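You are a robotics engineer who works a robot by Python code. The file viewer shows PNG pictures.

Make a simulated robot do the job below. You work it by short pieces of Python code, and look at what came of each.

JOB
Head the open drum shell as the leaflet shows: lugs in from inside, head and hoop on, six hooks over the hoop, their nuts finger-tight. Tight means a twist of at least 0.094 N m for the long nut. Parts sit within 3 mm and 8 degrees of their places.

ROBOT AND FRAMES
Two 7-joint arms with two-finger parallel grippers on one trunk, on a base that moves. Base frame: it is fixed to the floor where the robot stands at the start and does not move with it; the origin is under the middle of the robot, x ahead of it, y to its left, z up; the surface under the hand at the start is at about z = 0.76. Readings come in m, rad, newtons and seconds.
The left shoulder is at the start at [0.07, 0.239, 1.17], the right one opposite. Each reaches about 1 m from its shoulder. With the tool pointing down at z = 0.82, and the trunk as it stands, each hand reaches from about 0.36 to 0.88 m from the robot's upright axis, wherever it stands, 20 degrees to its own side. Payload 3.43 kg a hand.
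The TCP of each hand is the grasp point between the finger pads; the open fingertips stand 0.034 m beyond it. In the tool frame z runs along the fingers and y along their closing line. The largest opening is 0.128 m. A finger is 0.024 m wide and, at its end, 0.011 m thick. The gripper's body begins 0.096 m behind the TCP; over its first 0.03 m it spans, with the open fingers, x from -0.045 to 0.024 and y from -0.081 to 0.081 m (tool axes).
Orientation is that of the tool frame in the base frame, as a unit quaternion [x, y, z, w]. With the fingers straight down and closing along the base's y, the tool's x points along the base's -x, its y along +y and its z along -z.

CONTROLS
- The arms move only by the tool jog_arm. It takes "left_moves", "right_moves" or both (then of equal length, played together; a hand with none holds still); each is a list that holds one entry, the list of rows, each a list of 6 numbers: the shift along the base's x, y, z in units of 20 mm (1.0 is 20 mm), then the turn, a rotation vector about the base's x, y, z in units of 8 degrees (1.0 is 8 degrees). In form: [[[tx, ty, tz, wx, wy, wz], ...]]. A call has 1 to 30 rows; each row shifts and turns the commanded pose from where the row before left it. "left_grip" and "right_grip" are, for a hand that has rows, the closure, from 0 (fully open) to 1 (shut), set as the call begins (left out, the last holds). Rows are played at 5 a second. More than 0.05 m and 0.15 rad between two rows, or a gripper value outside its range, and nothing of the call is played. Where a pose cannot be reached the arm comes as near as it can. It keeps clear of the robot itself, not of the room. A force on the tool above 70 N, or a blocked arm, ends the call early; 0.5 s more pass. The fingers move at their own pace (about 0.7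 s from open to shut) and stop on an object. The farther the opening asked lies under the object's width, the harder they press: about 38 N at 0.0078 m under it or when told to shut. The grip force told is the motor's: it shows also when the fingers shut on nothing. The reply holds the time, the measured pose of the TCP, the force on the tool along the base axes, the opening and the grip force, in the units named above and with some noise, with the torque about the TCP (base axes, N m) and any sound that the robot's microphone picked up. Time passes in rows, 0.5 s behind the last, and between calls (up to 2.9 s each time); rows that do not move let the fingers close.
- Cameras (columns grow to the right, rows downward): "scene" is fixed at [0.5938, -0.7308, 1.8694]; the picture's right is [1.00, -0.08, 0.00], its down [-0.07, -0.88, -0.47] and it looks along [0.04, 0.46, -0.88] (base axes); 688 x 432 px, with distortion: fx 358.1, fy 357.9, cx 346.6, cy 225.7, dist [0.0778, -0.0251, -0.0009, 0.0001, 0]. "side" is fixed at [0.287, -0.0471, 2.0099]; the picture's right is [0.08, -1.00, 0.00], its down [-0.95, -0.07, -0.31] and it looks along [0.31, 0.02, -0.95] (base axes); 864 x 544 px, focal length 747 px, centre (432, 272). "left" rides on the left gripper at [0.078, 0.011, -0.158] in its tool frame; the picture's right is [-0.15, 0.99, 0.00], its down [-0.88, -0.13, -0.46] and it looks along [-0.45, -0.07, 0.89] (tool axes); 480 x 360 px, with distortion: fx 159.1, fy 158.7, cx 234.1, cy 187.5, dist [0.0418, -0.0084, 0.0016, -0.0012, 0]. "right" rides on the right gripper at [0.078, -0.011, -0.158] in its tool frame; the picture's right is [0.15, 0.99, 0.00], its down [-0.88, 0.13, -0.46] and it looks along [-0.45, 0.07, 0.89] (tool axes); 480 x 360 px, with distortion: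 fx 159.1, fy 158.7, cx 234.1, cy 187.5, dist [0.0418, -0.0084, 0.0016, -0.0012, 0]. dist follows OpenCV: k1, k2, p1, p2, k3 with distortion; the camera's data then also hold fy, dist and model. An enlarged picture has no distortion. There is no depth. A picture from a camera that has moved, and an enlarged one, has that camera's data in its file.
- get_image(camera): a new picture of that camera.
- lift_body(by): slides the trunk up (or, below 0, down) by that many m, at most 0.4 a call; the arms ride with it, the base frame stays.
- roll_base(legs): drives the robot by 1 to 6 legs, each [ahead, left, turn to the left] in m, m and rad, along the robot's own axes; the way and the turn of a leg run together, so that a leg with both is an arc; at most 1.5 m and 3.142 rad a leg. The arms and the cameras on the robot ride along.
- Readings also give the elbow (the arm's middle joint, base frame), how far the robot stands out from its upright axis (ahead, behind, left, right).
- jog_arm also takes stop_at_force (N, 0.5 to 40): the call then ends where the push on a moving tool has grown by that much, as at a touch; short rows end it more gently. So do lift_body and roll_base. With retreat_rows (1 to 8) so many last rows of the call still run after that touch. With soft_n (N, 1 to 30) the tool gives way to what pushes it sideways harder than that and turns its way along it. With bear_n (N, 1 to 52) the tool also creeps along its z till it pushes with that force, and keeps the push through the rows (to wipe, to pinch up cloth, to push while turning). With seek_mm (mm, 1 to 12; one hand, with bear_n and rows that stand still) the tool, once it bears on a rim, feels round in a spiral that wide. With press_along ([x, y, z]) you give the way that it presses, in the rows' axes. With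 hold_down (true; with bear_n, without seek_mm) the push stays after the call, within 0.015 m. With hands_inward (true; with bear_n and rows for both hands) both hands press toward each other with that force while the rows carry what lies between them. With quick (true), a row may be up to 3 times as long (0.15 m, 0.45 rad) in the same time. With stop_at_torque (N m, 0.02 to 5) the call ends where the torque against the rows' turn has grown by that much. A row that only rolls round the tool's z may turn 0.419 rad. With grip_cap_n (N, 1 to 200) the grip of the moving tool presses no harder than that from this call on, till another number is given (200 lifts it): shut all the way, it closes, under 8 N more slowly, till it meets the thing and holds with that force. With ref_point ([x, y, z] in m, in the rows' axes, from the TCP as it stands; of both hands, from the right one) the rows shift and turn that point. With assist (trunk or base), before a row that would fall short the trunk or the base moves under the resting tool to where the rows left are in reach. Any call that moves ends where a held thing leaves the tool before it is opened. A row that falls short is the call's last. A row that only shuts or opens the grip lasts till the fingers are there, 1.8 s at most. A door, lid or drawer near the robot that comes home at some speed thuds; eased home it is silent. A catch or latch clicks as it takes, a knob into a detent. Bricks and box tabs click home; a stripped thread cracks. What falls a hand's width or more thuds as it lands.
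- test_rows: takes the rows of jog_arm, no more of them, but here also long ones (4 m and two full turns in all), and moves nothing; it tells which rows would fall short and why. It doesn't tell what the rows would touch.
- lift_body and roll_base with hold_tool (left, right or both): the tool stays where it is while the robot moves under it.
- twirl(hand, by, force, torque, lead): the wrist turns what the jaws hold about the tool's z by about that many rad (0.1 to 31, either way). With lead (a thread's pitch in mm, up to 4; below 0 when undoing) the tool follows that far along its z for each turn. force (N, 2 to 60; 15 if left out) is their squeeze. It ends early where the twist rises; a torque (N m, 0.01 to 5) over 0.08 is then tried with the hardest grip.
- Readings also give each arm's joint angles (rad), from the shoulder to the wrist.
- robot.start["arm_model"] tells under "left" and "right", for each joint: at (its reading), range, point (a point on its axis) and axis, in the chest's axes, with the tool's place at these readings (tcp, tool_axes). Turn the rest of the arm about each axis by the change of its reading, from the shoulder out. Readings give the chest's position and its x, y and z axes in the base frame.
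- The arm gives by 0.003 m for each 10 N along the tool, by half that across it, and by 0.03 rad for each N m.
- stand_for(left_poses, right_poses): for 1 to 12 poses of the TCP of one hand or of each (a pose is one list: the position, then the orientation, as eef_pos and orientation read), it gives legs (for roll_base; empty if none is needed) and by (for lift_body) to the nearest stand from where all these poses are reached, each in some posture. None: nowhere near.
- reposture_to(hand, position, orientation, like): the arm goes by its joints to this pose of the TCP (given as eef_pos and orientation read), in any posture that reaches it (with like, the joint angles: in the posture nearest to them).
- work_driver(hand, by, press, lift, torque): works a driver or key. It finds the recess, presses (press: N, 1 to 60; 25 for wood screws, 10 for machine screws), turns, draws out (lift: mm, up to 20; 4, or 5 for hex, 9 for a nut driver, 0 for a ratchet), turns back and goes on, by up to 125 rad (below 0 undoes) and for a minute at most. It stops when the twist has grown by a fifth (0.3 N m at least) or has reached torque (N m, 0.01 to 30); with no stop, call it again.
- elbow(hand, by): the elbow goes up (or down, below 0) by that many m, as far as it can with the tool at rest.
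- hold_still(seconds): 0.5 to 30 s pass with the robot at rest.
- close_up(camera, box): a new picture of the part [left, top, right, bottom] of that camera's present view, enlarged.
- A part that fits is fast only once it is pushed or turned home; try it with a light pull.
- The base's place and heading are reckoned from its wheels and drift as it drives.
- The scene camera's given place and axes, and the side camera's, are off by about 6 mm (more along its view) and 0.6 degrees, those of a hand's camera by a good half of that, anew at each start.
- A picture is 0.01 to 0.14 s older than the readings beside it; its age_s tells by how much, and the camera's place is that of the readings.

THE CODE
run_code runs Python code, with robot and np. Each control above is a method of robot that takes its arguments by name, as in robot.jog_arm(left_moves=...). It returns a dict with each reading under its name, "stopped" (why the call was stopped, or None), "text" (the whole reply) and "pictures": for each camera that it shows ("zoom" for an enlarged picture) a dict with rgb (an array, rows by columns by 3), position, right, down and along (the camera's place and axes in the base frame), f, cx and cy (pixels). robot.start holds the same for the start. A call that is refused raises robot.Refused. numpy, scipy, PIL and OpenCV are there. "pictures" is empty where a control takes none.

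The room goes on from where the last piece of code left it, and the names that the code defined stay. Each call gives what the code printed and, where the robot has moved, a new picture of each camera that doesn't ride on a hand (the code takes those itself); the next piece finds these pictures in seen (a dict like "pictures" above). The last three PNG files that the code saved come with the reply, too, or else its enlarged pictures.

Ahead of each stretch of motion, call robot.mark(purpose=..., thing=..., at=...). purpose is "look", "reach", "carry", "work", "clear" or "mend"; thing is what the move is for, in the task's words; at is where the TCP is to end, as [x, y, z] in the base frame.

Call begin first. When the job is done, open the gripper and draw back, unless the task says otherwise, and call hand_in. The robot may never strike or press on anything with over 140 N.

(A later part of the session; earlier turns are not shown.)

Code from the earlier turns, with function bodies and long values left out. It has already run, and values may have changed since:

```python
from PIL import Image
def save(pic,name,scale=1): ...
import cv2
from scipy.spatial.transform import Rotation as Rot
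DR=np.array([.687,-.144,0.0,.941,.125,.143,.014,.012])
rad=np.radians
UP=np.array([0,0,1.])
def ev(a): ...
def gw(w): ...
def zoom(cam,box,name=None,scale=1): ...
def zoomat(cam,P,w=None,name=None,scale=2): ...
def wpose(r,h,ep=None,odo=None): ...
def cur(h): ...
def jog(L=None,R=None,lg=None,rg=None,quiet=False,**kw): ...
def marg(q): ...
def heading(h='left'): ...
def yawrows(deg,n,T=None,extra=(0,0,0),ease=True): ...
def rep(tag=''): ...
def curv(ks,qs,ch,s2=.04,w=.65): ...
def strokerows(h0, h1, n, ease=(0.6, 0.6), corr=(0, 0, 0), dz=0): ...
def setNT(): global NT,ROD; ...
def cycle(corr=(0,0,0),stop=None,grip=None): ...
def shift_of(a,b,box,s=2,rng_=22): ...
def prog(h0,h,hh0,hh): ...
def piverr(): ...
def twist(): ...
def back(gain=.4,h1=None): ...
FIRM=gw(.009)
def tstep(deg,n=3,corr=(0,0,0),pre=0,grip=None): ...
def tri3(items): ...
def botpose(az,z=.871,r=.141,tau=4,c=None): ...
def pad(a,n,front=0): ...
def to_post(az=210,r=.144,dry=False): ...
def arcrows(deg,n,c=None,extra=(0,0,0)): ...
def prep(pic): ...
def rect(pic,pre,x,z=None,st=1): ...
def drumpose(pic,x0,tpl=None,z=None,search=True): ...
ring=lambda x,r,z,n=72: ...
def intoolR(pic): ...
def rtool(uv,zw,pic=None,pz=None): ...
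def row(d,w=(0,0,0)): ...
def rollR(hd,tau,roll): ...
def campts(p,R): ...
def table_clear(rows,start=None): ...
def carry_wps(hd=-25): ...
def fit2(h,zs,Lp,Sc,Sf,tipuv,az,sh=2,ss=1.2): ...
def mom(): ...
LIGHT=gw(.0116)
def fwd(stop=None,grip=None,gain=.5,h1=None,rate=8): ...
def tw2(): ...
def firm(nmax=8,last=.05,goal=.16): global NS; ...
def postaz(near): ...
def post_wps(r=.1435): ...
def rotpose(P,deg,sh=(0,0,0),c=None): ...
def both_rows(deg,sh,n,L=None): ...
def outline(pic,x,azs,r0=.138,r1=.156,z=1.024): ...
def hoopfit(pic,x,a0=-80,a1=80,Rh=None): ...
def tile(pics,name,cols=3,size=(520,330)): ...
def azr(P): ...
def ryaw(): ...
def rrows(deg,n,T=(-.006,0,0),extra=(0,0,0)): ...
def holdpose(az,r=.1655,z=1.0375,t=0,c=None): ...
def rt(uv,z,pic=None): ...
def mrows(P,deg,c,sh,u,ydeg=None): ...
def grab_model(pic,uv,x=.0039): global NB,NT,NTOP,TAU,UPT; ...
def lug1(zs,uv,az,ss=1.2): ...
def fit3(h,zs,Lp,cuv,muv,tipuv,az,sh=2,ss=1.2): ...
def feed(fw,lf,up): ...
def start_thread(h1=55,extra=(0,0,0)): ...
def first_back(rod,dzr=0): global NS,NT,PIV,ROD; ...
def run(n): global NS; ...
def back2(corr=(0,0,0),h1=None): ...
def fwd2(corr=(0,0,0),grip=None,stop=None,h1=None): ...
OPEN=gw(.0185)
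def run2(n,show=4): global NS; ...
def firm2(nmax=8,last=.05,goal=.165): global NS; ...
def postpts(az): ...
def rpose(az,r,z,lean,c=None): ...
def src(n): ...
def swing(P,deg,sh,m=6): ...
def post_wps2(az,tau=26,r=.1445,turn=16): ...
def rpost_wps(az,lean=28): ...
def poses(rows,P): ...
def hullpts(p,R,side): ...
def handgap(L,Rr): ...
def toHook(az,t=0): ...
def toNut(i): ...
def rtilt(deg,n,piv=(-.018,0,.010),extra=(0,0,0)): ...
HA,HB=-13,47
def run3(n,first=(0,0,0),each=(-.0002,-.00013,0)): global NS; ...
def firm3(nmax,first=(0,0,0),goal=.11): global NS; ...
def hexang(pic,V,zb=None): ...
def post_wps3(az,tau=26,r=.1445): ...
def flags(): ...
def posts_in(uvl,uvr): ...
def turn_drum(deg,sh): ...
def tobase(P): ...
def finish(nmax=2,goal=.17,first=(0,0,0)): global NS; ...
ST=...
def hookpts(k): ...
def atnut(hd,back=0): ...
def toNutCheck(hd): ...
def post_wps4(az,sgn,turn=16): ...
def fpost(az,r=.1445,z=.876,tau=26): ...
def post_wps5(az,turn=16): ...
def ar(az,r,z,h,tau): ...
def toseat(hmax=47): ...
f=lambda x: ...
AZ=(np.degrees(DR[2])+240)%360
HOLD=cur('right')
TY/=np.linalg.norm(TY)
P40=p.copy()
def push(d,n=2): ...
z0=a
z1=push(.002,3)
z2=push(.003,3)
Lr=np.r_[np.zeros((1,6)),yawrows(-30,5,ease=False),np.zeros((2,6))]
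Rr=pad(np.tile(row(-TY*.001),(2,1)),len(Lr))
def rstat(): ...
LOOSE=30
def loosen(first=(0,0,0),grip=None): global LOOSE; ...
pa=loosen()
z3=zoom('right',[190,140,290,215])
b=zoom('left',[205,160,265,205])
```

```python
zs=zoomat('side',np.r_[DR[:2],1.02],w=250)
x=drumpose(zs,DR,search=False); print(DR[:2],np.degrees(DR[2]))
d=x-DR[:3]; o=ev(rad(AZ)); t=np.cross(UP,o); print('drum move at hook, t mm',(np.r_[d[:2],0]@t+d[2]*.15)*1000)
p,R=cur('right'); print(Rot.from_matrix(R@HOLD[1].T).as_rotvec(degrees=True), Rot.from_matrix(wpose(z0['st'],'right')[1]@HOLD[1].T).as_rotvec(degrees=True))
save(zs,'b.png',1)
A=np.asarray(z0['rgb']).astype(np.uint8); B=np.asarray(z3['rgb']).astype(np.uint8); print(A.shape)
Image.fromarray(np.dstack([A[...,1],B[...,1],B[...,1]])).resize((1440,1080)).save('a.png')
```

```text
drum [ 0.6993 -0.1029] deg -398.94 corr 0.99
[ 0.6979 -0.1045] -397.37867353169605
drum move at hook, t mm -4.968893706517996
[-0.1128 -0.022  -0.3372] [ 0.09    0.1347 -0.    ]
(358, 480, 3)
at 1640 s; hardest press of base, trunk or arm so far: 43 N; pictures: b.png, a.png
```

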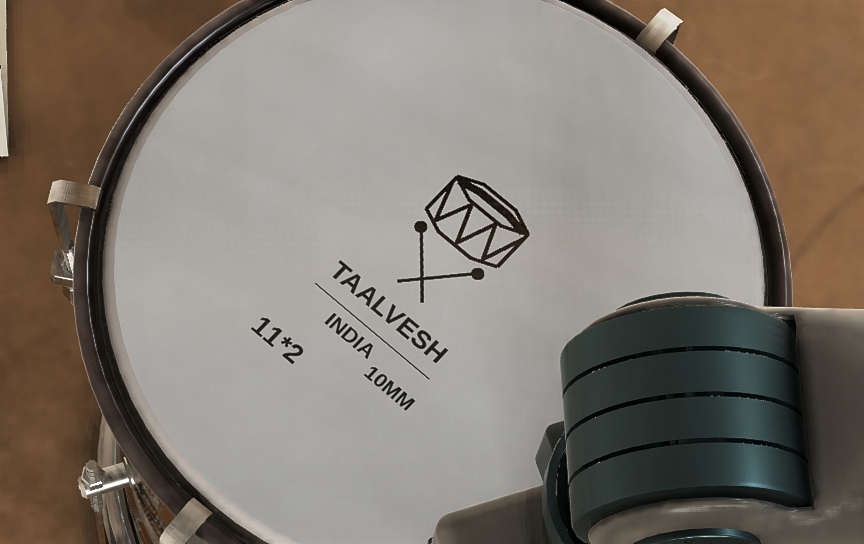

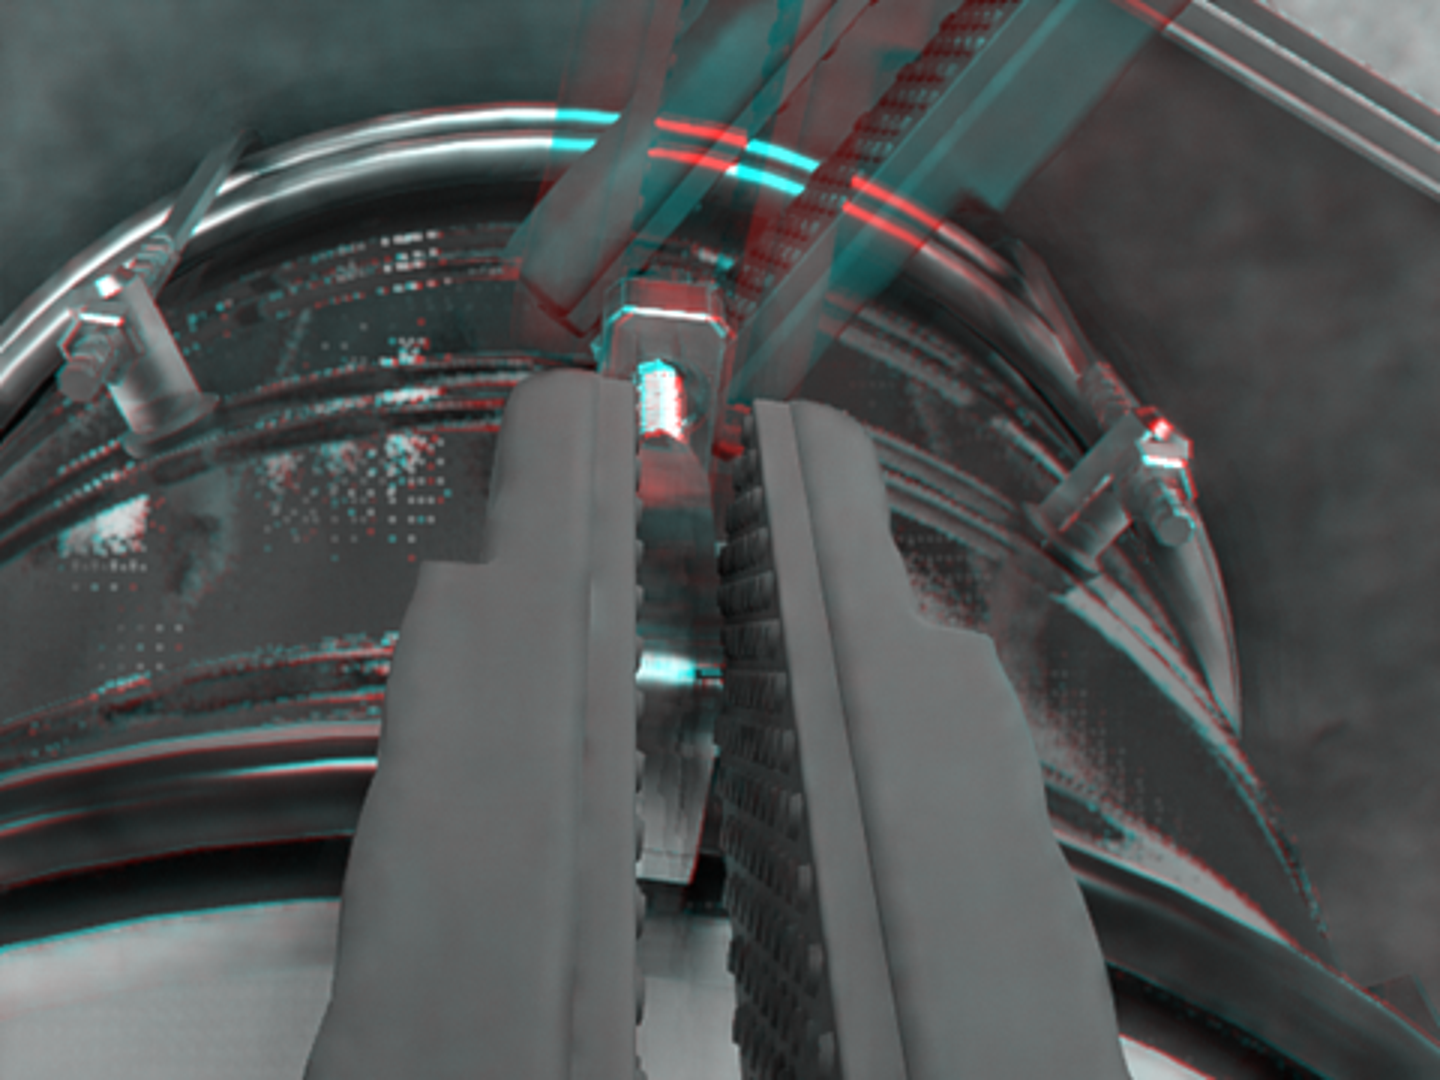

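```python
def shift(p0,p1,box,m=14):
    A=cv2.cvtColor(np.asarray(p0['rgb']).astype(np.uint8),cv2.COLOR_RGB2GRAY).astype(np.float32); B=cv2.cvtColor(np.asarray(p1['rgb']).astype(np.uint8),cv2.COLOR_RGB2GRAY).astype(np.float32)
    x0,y0,x1,y1=box; M=cv2.matchTemplate(B[y0-m:y1+m,x0-m:x1+m],A[y0:y1,x0:x1],cv2.TM_CCOEFF_NORMED); _,c,_,(i,j)=cv2.minMaxLoc(M)
    f=lambda a,b,c:(a-c)/(2*(a-2*b+c))
    dx=f(*M[j,i-1:i+2]) if 0<i<M.shape[1]-1 else 0; dy=f(*M[j-1:j+2,i]) if 0<j<M.shape[0]-1 else 0
    return round(float(i-m+dx),2),round(float(j-m+dy),2),round(c,2)
def rshift(z): print('lug',shift(z0,z,(203,96,244,120)),'postL',shift(z0,z,(16,92,70,150)),'postR',shift(z0,z,(345,135,402,195)),'(2.95 px/mm at lug)')
for z in (z1,z2,z3): rshift(z)
zs0=zs
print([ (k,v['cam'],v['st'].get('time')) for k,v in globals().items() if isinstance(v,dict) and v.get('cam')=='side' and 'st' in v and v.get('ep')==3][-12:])
print({k:v for k,v in ST.items() if k not in('pictures','text')})
```

```text
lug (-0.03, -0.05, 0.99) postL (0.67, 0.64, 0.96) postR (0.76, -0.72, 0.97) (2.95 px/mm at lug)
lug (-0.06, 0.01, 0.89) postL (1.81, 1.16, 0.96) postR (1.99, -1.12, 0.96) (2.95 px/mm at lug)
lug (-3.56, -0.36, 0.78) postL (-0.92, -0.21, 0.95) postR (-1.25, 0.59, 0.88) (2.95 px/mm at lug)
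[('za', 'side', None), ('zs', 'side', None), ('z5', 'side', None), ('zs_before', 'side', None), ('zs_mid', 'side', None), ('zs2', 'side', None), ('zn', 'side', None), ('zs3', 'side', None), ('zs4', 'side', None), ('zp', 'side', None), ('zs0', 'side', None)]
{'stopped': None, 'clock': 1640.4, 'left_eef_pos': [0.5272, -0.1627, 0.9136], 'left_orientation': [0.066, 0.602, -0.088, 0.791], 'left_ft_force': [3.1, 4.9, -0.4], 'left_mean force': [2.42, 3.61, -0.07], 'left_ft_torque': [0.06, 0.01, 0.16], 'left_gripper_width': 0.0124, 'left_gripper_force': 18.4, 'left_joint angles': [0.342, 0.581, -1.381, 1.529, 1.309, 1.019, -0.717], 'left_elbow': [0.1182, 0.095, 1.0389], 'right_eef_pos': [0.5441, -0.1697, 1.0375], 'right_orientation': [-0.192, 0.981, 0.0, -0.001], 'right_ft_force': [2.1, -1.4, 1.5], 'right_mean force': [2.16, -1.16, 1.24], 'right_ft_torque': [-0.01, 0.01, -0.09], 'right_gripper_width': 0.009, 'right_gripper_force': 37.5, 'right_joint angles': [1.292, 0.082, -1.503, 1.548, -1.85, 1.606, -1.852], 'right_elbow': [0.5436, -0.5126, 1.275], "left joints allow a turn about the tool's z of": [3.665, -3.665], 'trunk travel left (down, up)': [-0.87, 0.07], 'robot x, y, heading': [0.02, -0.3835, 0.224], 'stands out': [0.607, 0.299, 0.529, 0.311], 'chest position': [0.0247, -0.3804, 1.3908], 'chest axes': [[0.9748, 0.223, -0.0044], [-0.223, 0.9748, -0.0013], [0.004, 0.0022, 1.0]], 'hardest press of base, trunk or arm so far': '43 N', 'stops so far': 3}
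at 1640 s; hardest press of base, trunk or arm so far: 43 N; pictures: none, as the robot has not moved
```

```python
n=3
Rr=np.r_[np.tile(row(TY*.0017/n),(n,1)),np.zeros((2,6))]
Lr=np.r_[np.tile(row(np.array([.0005,.0009,0])/n),(n,1)),np.zeros((2,6))]
jog(Lr,Rr,stop_at_force=10,quiet=True); rep('push'); rstat()
z4=zoom('right',[190,140,290,215]); rshift(z4)
zs=zoomat('side',np.r_[DR[:2],1.02],w=250); x1=drumpose(zs,x,search=False); d=x1-x; print('drum move at hook along TY',-(np.r_[d[:2],0]@t+d[2]*.15)*1000)
p,R=cur('right'); print(Rot.from_matrix(R@HOLD[1].T).as_rotvec(degrees=True))
tile([z0,z4],'a.png',2,(800,600))
```

```text
push hd -12.8 nut [-1.6 -0.4 -0.2] FL [-0.24  2.97 -0.36] Tz -0.006 w 0.0124 | R [-1.7  2.9  0.2] [2.93, -2.91, 0.66] -0.1  []
   R along 3.02 [-0.4  3.1 -0.1] Fy -3.8 [ 2.93 -2.91  0.66] [-0.07, -0.07, -0.1] w 0.009
lug (-2.96, -0.24, 0.8) postL (0.29, -0.01, 0.94) postR (-0.12, 0.51, 0.92) (2.95 px/mm at lug)
drum [ 0.6993 -0.1029] deg -398.94 corr 0.99
drum move at hook along TY 0.047536905497646824
[-0.2476  0.068  -0.337 ]
at 1642 s; hardest press of base, trunk or arm so far: 43 N; pictures: scene, side, a.png
```

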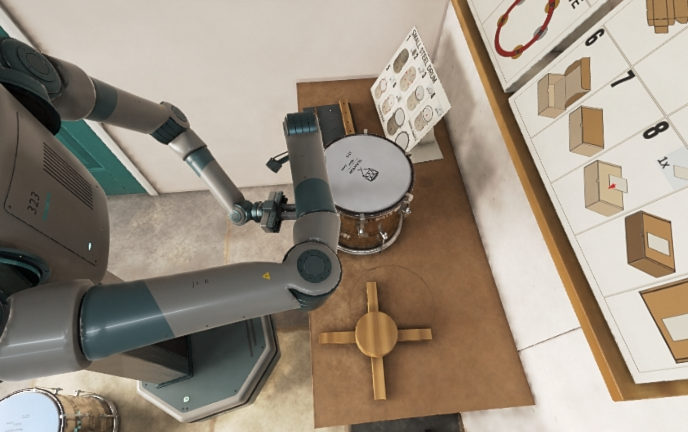

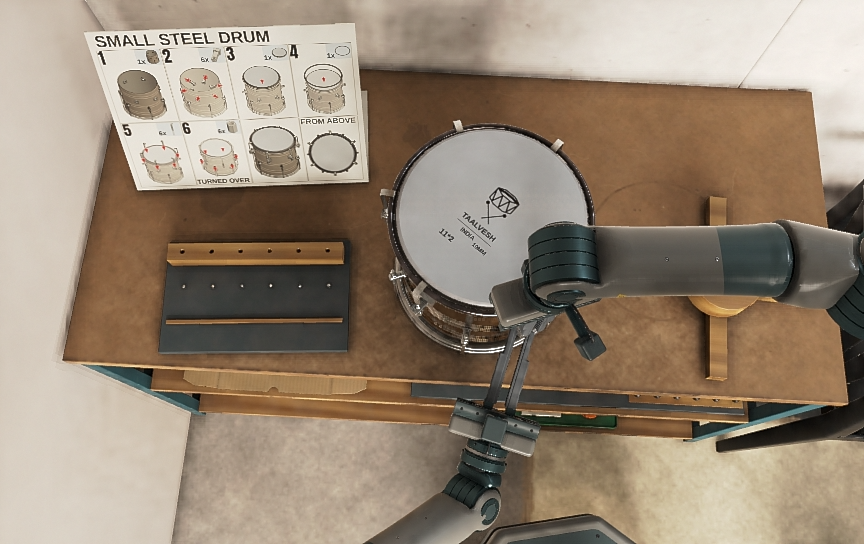

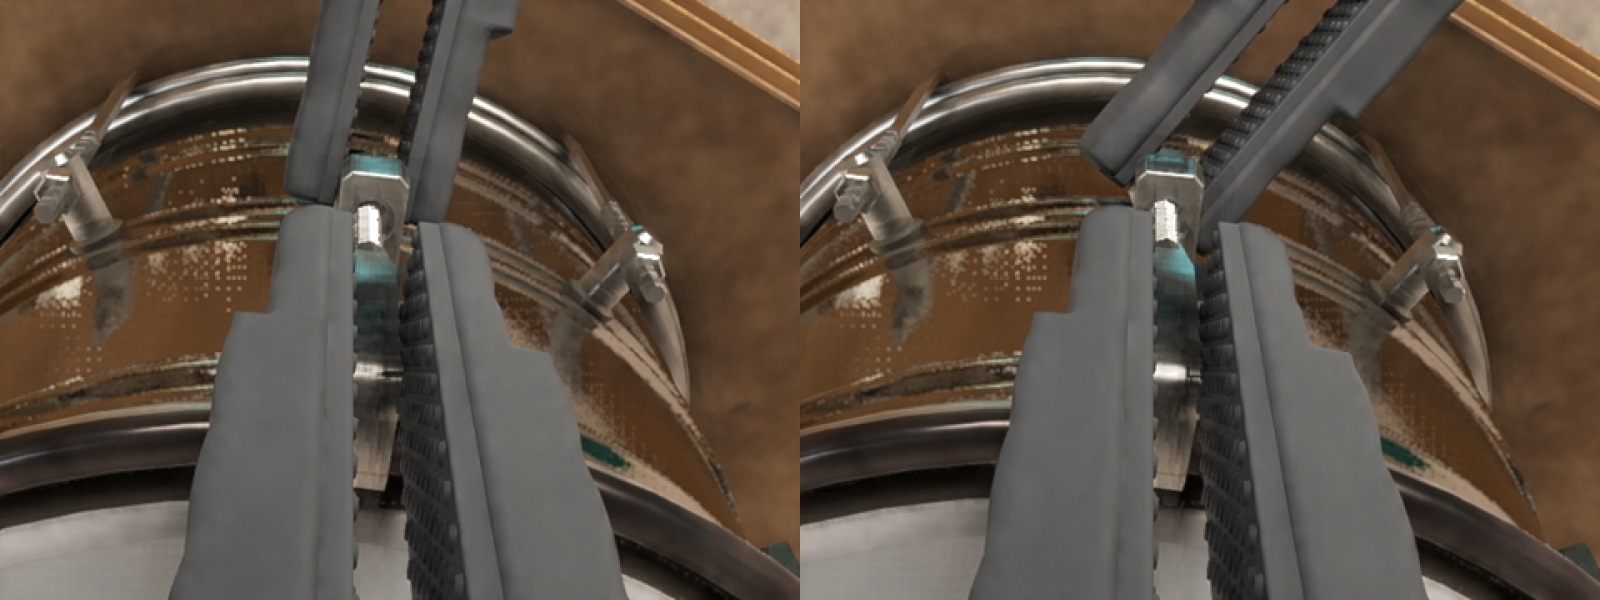

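```python
def dstat():
    global z4
    z4=zoom('right',[190,140,290,215]); rshift(z4)
    zs=zoomat('side',np.r_[DR[:2],1.02],w=250); x1=drumpose(zs,x,search=False); d=x1-x; dm=-(np.r_[d[:2],0]@t+d[2]*.15)*1000; print('drum move at hook along TY %.2f'%dm,'hand %.2f'%((cur('right')[0]-P40)@TY*1000-2.92),Rot.from_matrix(cur('right')[1]@HOLD[1].T).as_rotvec(degrees=True).round(2))
pa=loosen(); dstat(); pa=loosen(); dstat()
b=zoom('left',[205,160,265,205])
tile([z0,z4,pa,b],'a.png',2,(800,600))
```

```text
open fwd hd 47.3 nut [1.3 0.7 0.8] FL [0.5 0.6 0.1] Tz -0.021 w 0.0185 | R [-1.2  3.4 -0.4] [3.8, 1.1, -0.3] -0.05  []
undo hd -12.5 nut [0.2 1.9 1.4] FL [-1.41  4.68  3.93] Tz 0.112 w 0.0125 | R [-1.2  3.3 -0.4] [3.9, -2.09, 0.19] -0.12  []
   R along 3.20 [ 0.1  3.5 -0.7] Fy -3.4 [ 3.9  -2.09  0.19] [-0.11, -0.09, -0.12] w 0.009
lug (-3.07, -1.2, 0.82) postL (0.53, -1.84, 0.93) postR (0.07, -0.03, 0.92) (2.95 px/mm at lug)
drum [ 0.6995 -0.1023] deg -399.12 corr 0.99
drum move at hook along TY 0.98 hand 0.28 [-0.45 -0.09 -0.34]
open fwd hd 47.1 nut [-0.9 -1.4  1.3] FL [-0.1  0.7  0.5] Tz -0.023 w 0.0184 | R [-1.3  3.9 -0.4] [3.2, 2.0, 0.4] 0.0  []
undo hd -12.4 nut [-1.1  1.2  1.1] FL [-1.09  5.86  1.63] Tz 0.073 w 0.0122 | R [-1.2  3.7 -0.4] [3.44, -0.76, 0.08] -0.08  []
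   R along 3.57 [ 0.1  3.9 -0.7] Fy -2.0 [ 3.44 -0.76  0.08] [-0.12, -0.13, -0.08] w 0.009
lug (-3.02, -1.33, 0.78) postL (0.76, -2.0, 0.95) postR (0.03, 0.3, 0.92) (2.95 px/mm at lug)
drum [ 0.6995 -0.102 ] deg -399.18 corr 0.99
drum move at hook along TY 1.48 hand 0.65 [-0.32 -0.18 -0.45]
at 1653 s; hardest press of base, trunk or arm so far: 43 N; pictures: scene, side, a.png
```

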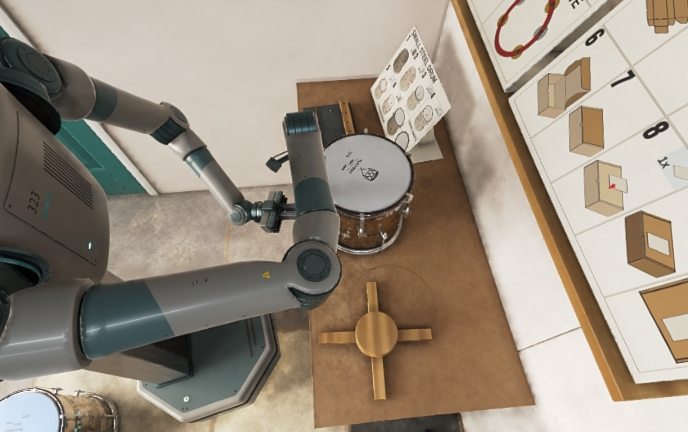

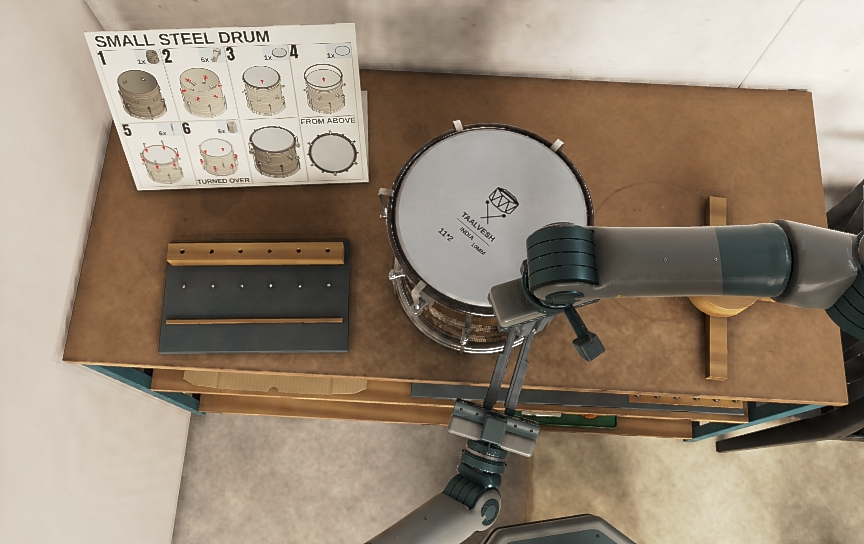

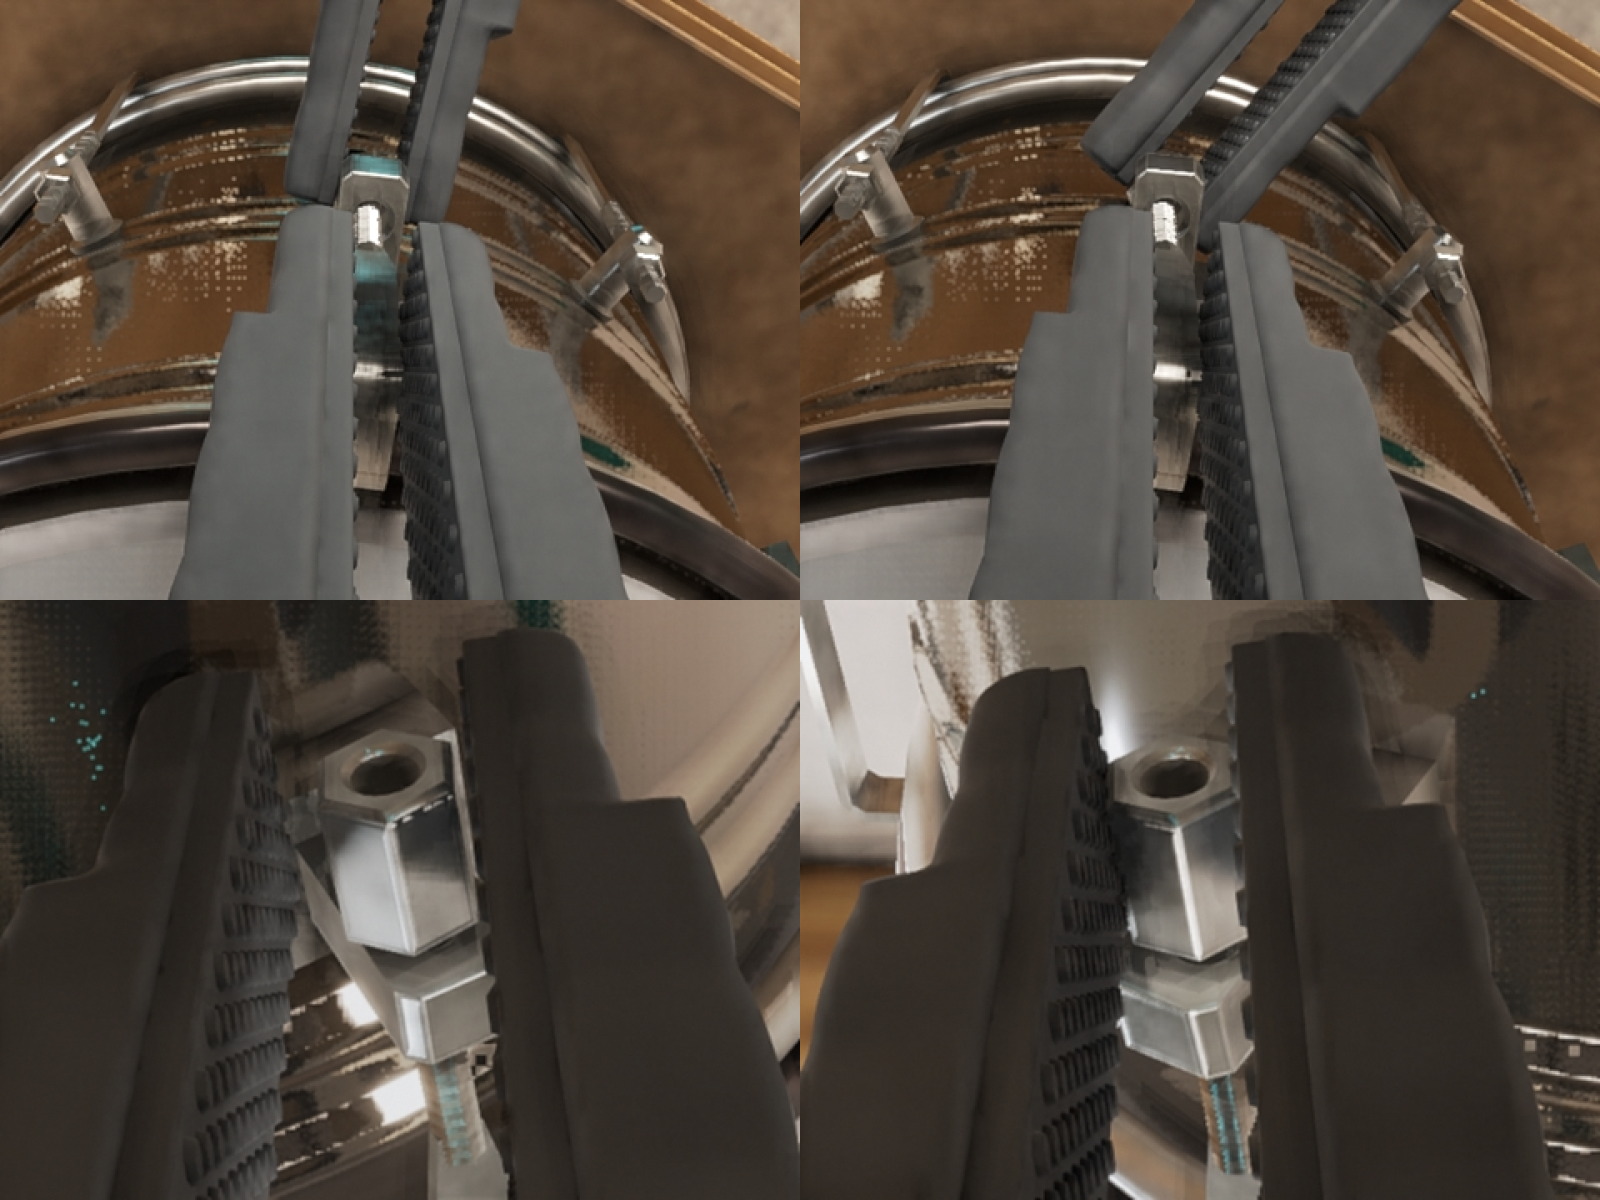

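```python
def rroll(deg,n,zl=.943,extra=(0,0,0)):
    p,R=cur('right'); o=np.cross(UP,TY); piv=np.r_[p[:2],zl]-o*.007; v=p-piv; ax=o*rad(deg)/n; Q=Rot.from_rotvec(ax).as_matrix(); out=[]
    for i in range(n): out.append(row(Q@v-v+np.array(extra)/n,ax)); v=Q@v
    return np.array(out)
oo=np.cross(UP,TY); print(oo,o)
Rr=np.r_[np.zeros((1,6)),rroll(1.3,3,extra=-oo*.0006),np.zeros((2,6))]
Lr=pad(np.tile(row(np.array([.0015,.0012,0])/3),(3,1)),len(Rr),1)
jog(Lr,Rr,lg=OPEN,stop_at_force=10,quiet=True); rep('roll'); rstat(); dstat()
b=zoom('left',[205,160,265,205]); w4=zoom('right',[130,110,350,275])
tile([z0,z4,w4,b],'a.png',2,(800,600))
```

```text
[-0.9239 -0.3827  0.    ] [-0.9231 -0.3846  0.    ]
roll hd -12.9 nut [-1.4  0.1  0.7] FL [-3.24 -0.67  0.66] Tz 0.042 w 0.0181 | R [-1.5  5.4 -0.1] [3.84, -1.93, -0.41] -0.12  []
   R along 5.25 [-0.2  5.6 -0.4] Fy -3.3 [ 3.84 -1.93 -0.41] [0.08, 0.05, -0.12] w 0.009
lug (-2.07, -1.44, 0.78) postL (3.04, -3.88, 0.91) postR (1.91, 1.47, 0.86) (2.95 px/mm at lug)
drum [ 0.6995 -0.1017] deg -399.29 corr 0.99
drum move at hook along TY 2.01 hand 2.33 [-0.83 -0.52  0.  ]
at 1655 s; hardest press of base, trunk or arm so far: 43 N; pictures: scene, side, a.png
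```

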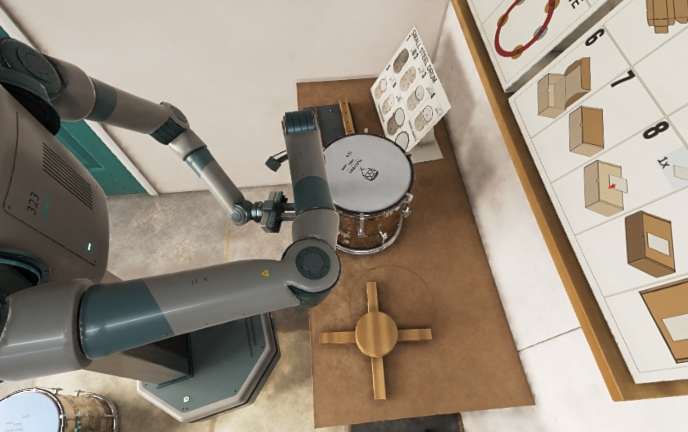

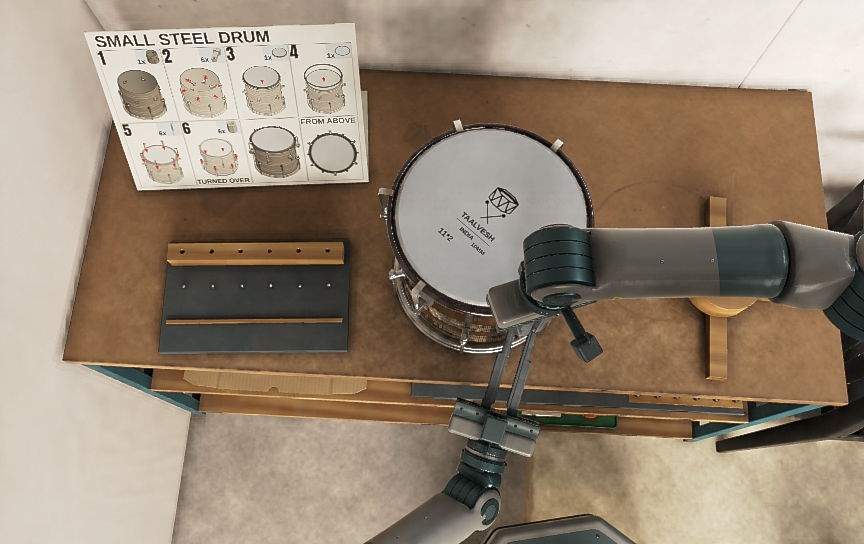

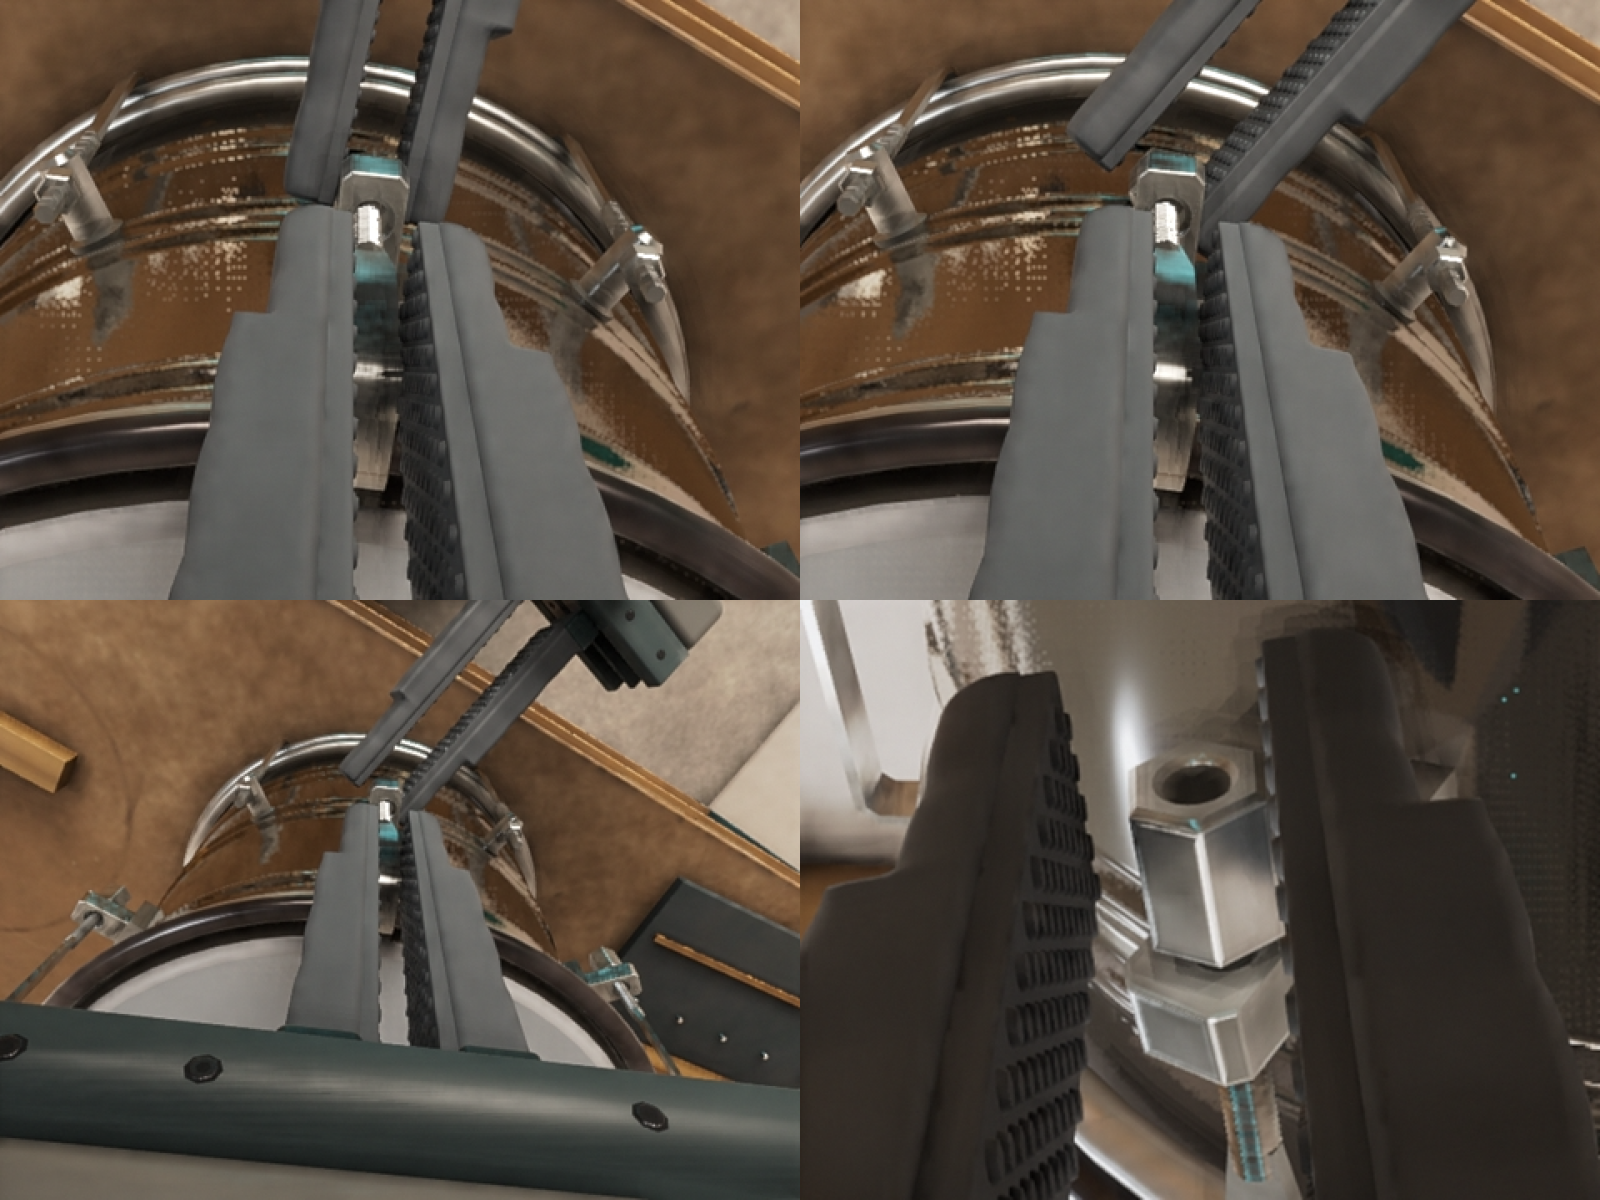

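```python
HA,HB=-9,51
rows=strokerows(heading(),HB,9,corr=np.array([0,.0018,0]))
print(robot.test_rows(left_moves=[rows.tolist()])['text'][:200])
robot.mark(purpose='mend',thing='nut of hook 4',at=atnut(HB)[0].tolist())
jog(L=np.r_[np.zeros((1,6)),rows],lg=LIGHT,quiet=True); rep('fwd'); rstat()
b1=zoom('left',[205,160,265,205])
back2(corr=(-.0002,-.0001,0)); rstat(); b2=zoom('left',[205,160,265,205]); dstat()
tile([b1,b2],'a.png',2,(800,600))
```

```text
every row is in reach
fwd hd 51.0 nut [-0.7  0.7  0.4] FL [-0.3 -2.6 -0.3] Tz -0.028 w 0.013 | R [-1.9  5.4  1. ] [1.3, 0.1, 0.0] 0.02  []
   R along 5.40 [-0.6  5.6  0.7] Fy -0.4 [1.3 0.1 0. ] [0.12, -0.03, 0.02] w 0.009
back hd -9.0 nut [-0.9  2.6 -0.3] FL [-1.5  0.4 -0.3] Tz 0.026 w 0.0186 | R [-2.   5.6  1. ] [0.9, -1.8, -0.4] -0.07  []
   R along 5.63 [-0.7  5.8  0.7] Fy -2.0 [ 0.9 -1.8 -0.4] [0.1, 0.0, -0.07] w 0.009
lug (-2.94, -1.54, 0.81) postL (2.54, -4.69, 0.89) postR (1.84, 0.92, 0.9) (2.95 px/mm at lug)
drum [ 0.6993 -0.1015] deg -399.37 corr 0.99
drum move at hook along TY 2.44 hand 2.71 [-0.92 -0.65 -0.11]
at 1660 s; hardest press of base, trunk or arm so far: 43 N; pictures: scene, side, a.png
```

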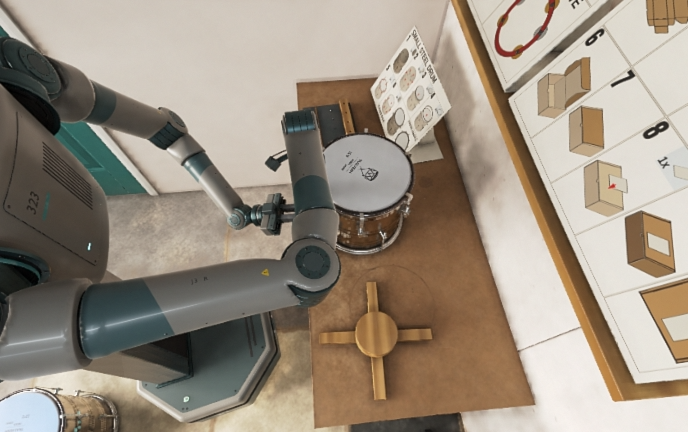

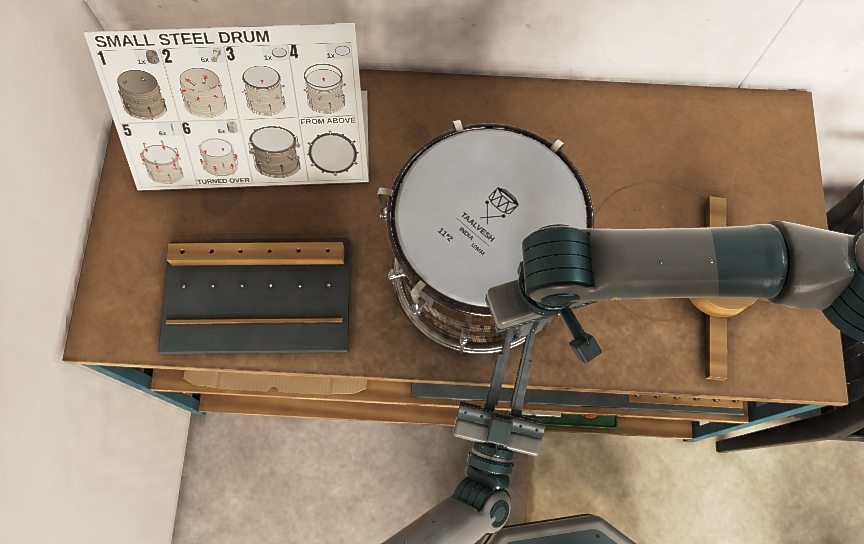

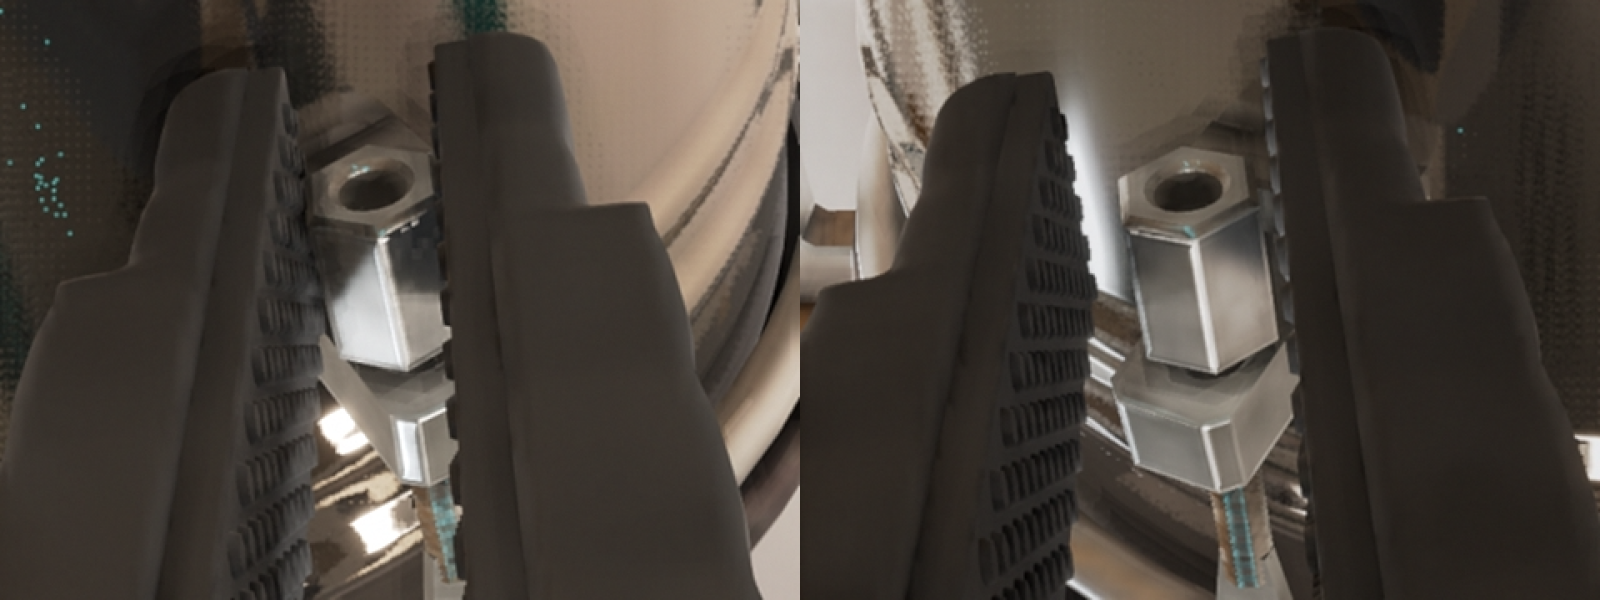

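```python
pics=[]
for i,g in enumerate((LIGHT,gw(.0105),FIRM,FIRM)):
    fwd2(grip=g,corr=(.0003,.0003,0) if i==0 else (0,0,0)); pics.append(zoom('left',[205,160,265,205]))
    if ST['left_gripper_width']>.0136 or 'leant' in ST['text'] or -mom()[2]>.2 or np.linalg.norm(ST['left_ft_force'])>7: print('halt',i); break
    back2(corr=(-.0001,-.0001,0)); pics.append(zoom('left',[205,160,265,205]))
rstat(); dstat()
tile(pics[-4:],'a.png',2,(640,480))
```

```text
fwd hd 51.1 nut [0.7 2.1 1. ] FL [ 1.1 -2.3  0.4] Tz -0.037 w 0.0131 | R [-2.   5.7  0.9] [-1.0, 2.7, 0.1] 0.07  []
back hd -9.0 nut [-1.   2.3 -0.2] FL [-3.4 -0.7  0.7] Tz 0.048 w 0.0181 | R [-2.   5.8  0.9] [0.7, 0.1, -0.1] -0.03  []
fwd hd 51.1 nut [-1.4 -0.3 -0. ] FL [-0.5 -0.9 -2.4] Tz -0.066 w 0.013 | R [-1.9  5.8  0.9] [-0.7, 2.3, 0.3] 0.07  []
back hd -8.8 nut [-2.   3.2  0.8] FL [-4.5  0.9  0.9] Tz 0.095 w 0.0189 | R [-1.9  5.9  0.8] [1.5, -2.2, -0.3] -0.08  []
fwd hd 50.8 nut [-0.7 -0.1  1. ] FL [-3.6 -1.   0.4] Tz -0.120 w 0.0126 | R [-1.9  5.8  0.7] [1.2, 2.3, -0.1] 0.11  []
back hd -8.9 nut [-1.5  2.   1.6] FL [-4.   0.8  1. ] Tz 0.076 w 0.0188 | R [-1.9  5.8  0.8] [1.5, -1.3, -1.1] -0.06  []
fwd hd 50.6 nut [ 0.7 -0.3  0.8] FL [-4.2 -2.   0.5] Tz -0.116 w 0.0125 | R [-1.8  5.7  0.6] [1.0, 2.1, -0.3] 0.13  []
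back hd -8.9 nut [-1.3  1.2  1.1] FL [-4.6  0.7  0.6] Tz 0.100 w 0.0188 | R [-1.8  5.7  0.7] [2.7, -1.2, 0.3] -0.05  []
   R along 5.64 [-0.5  5.9  0.4] Fy -2.1 [ 2.7 -1.2  0.3] [0.14, 0.01, -0.05] w 0.009
lug (-1.36, -0.08, 0.81) postL (2.8, -4.55, 0.87) postR (2.33, 1.29, 0.88) (2.95 px/mm at lug)
drum [ 0.6992 -0.1014] deg -399.42 corr 0.99
drum move at hook along TY 2.72 hand 2.72 [-0.92 -0.65 -0.11]
at 1679 s; hardest press of base, trunk or arm so far: 43 N; pictures: scene, side, a.png
```

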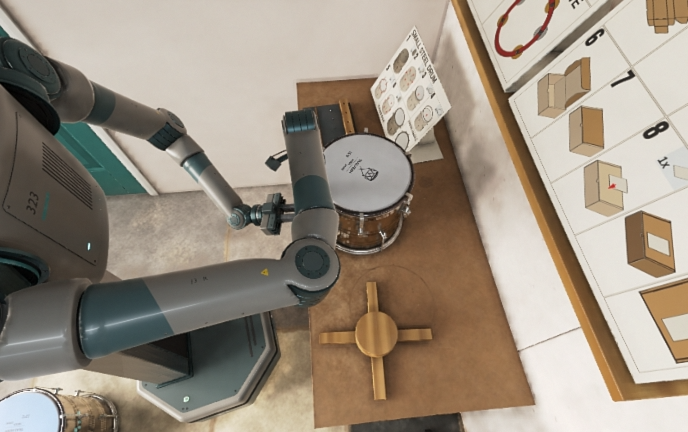

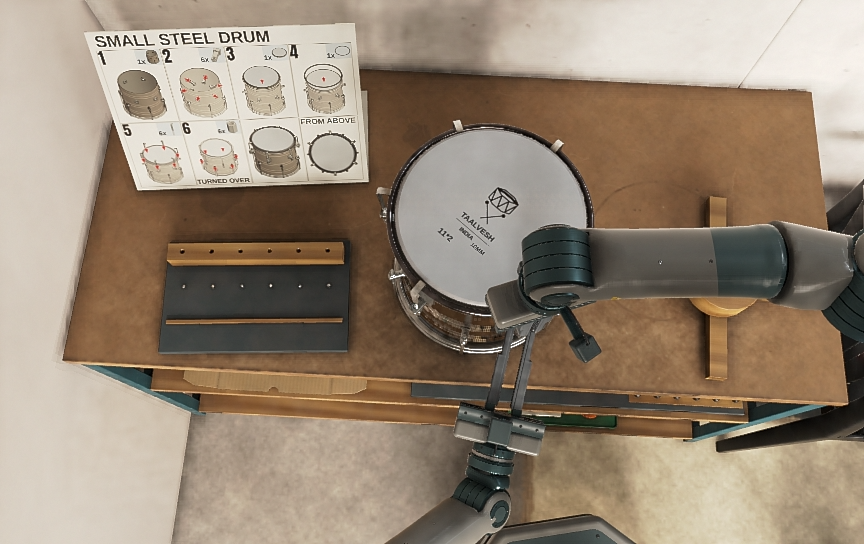

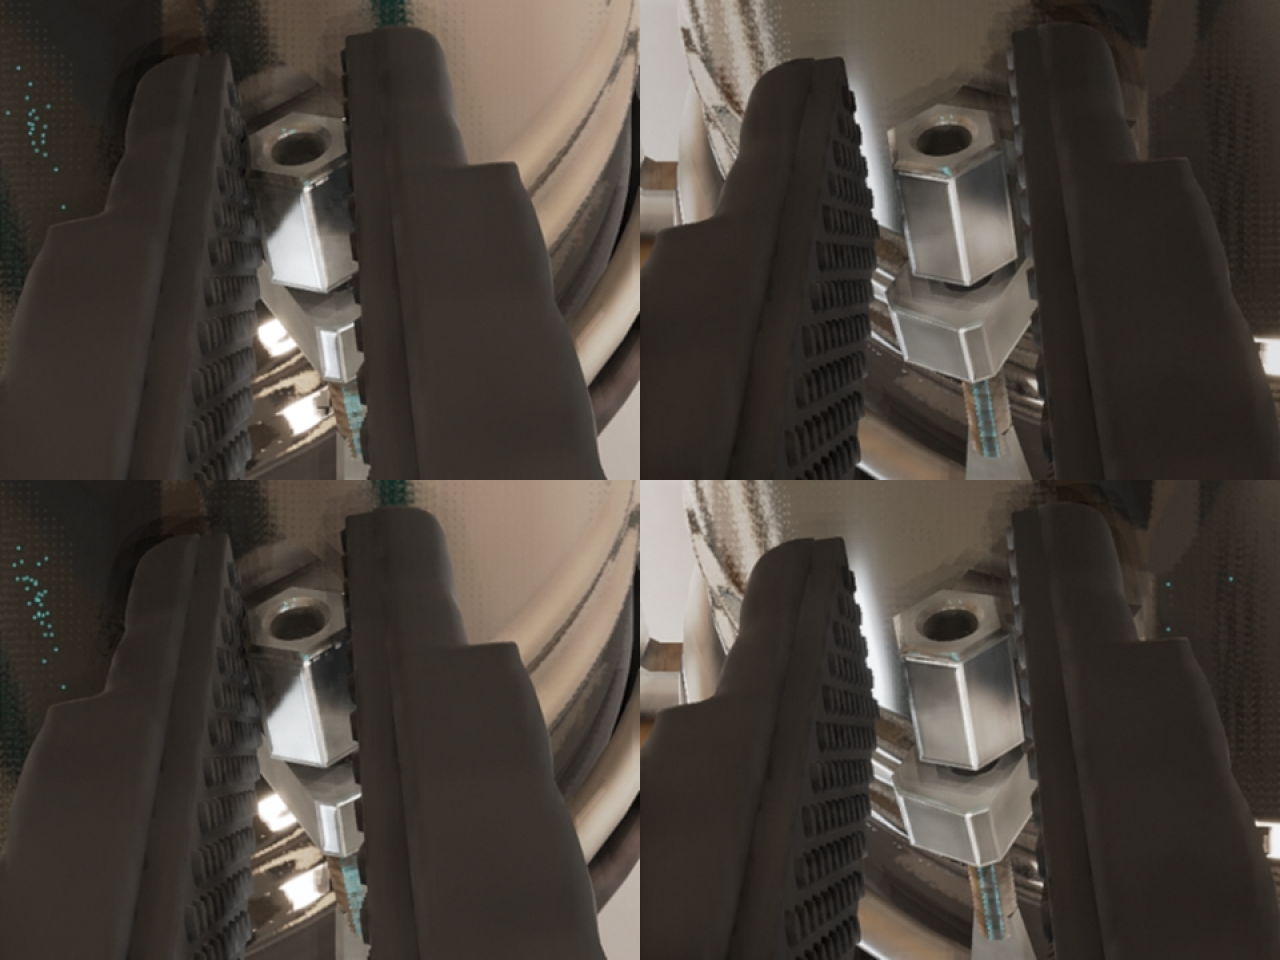

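```python
tw=tstep(14,n=3,pre=2,grip=1,corr=np.array([-.0015,.0002,0]))
b1=zoom('left',[205,160,265,205])
ok=toseat(); print(ok); b2=zoom('left',[205,160,265,205]); rstat(); dstat()
tile([b1,b2,z0,z4],'a.png',2,(640,480))
```

```text
hd 4.7 twist L 0.134 R 0.070 F [-1.28  0.95 -0.02] [1.25, -1.68, 0.16] w 0.0122 37.9  []
hd 15.8 twist L 0.158 R 0.080 F [-0.85  0.12  0.29] [2.21, -1.1, 0.26] w 0.0122 37.9  []
hd 26.4 twist L 0.185 R 0.080 F [-0.81 -2.1   0.06] [1.23, 0.67, 0.12] w 0.0122 38.2  []
hd 37.5 twist L 0.178 R 0.090 F [-0.6  -3.29  0.59] [1.06, 1.22, 0.13] w 0.0122 38.2  []
hd 46.7 twist L 0.355 R 0.260 F [ 0.63 -2.79 -0.21] [0.83, 0.31, 0.09] w 0.0125 37.9  []
True
   R along 4.97 [-0.2  5.3  0.4] Fy -0.0 [0.83 0.31 0.09] [0.14, 0.12, 0.26] w 0.009
lug (-0.39, 1.2, 0.8) postL (2.4, -4.86, 0.89) postR (1.26, 3.47, 0.89) (2.95 px/mm at lug)
drum [ 0.6992 -0.1015] deg -399.39 corr 0.99
drum move at hook along TY 2.56 hand 2.05 [-0.88 -0.29  0.36]
at 1685 s; hardest press of base, trunk or arm so far: 43 N; pictures: scene, side, a.png
```

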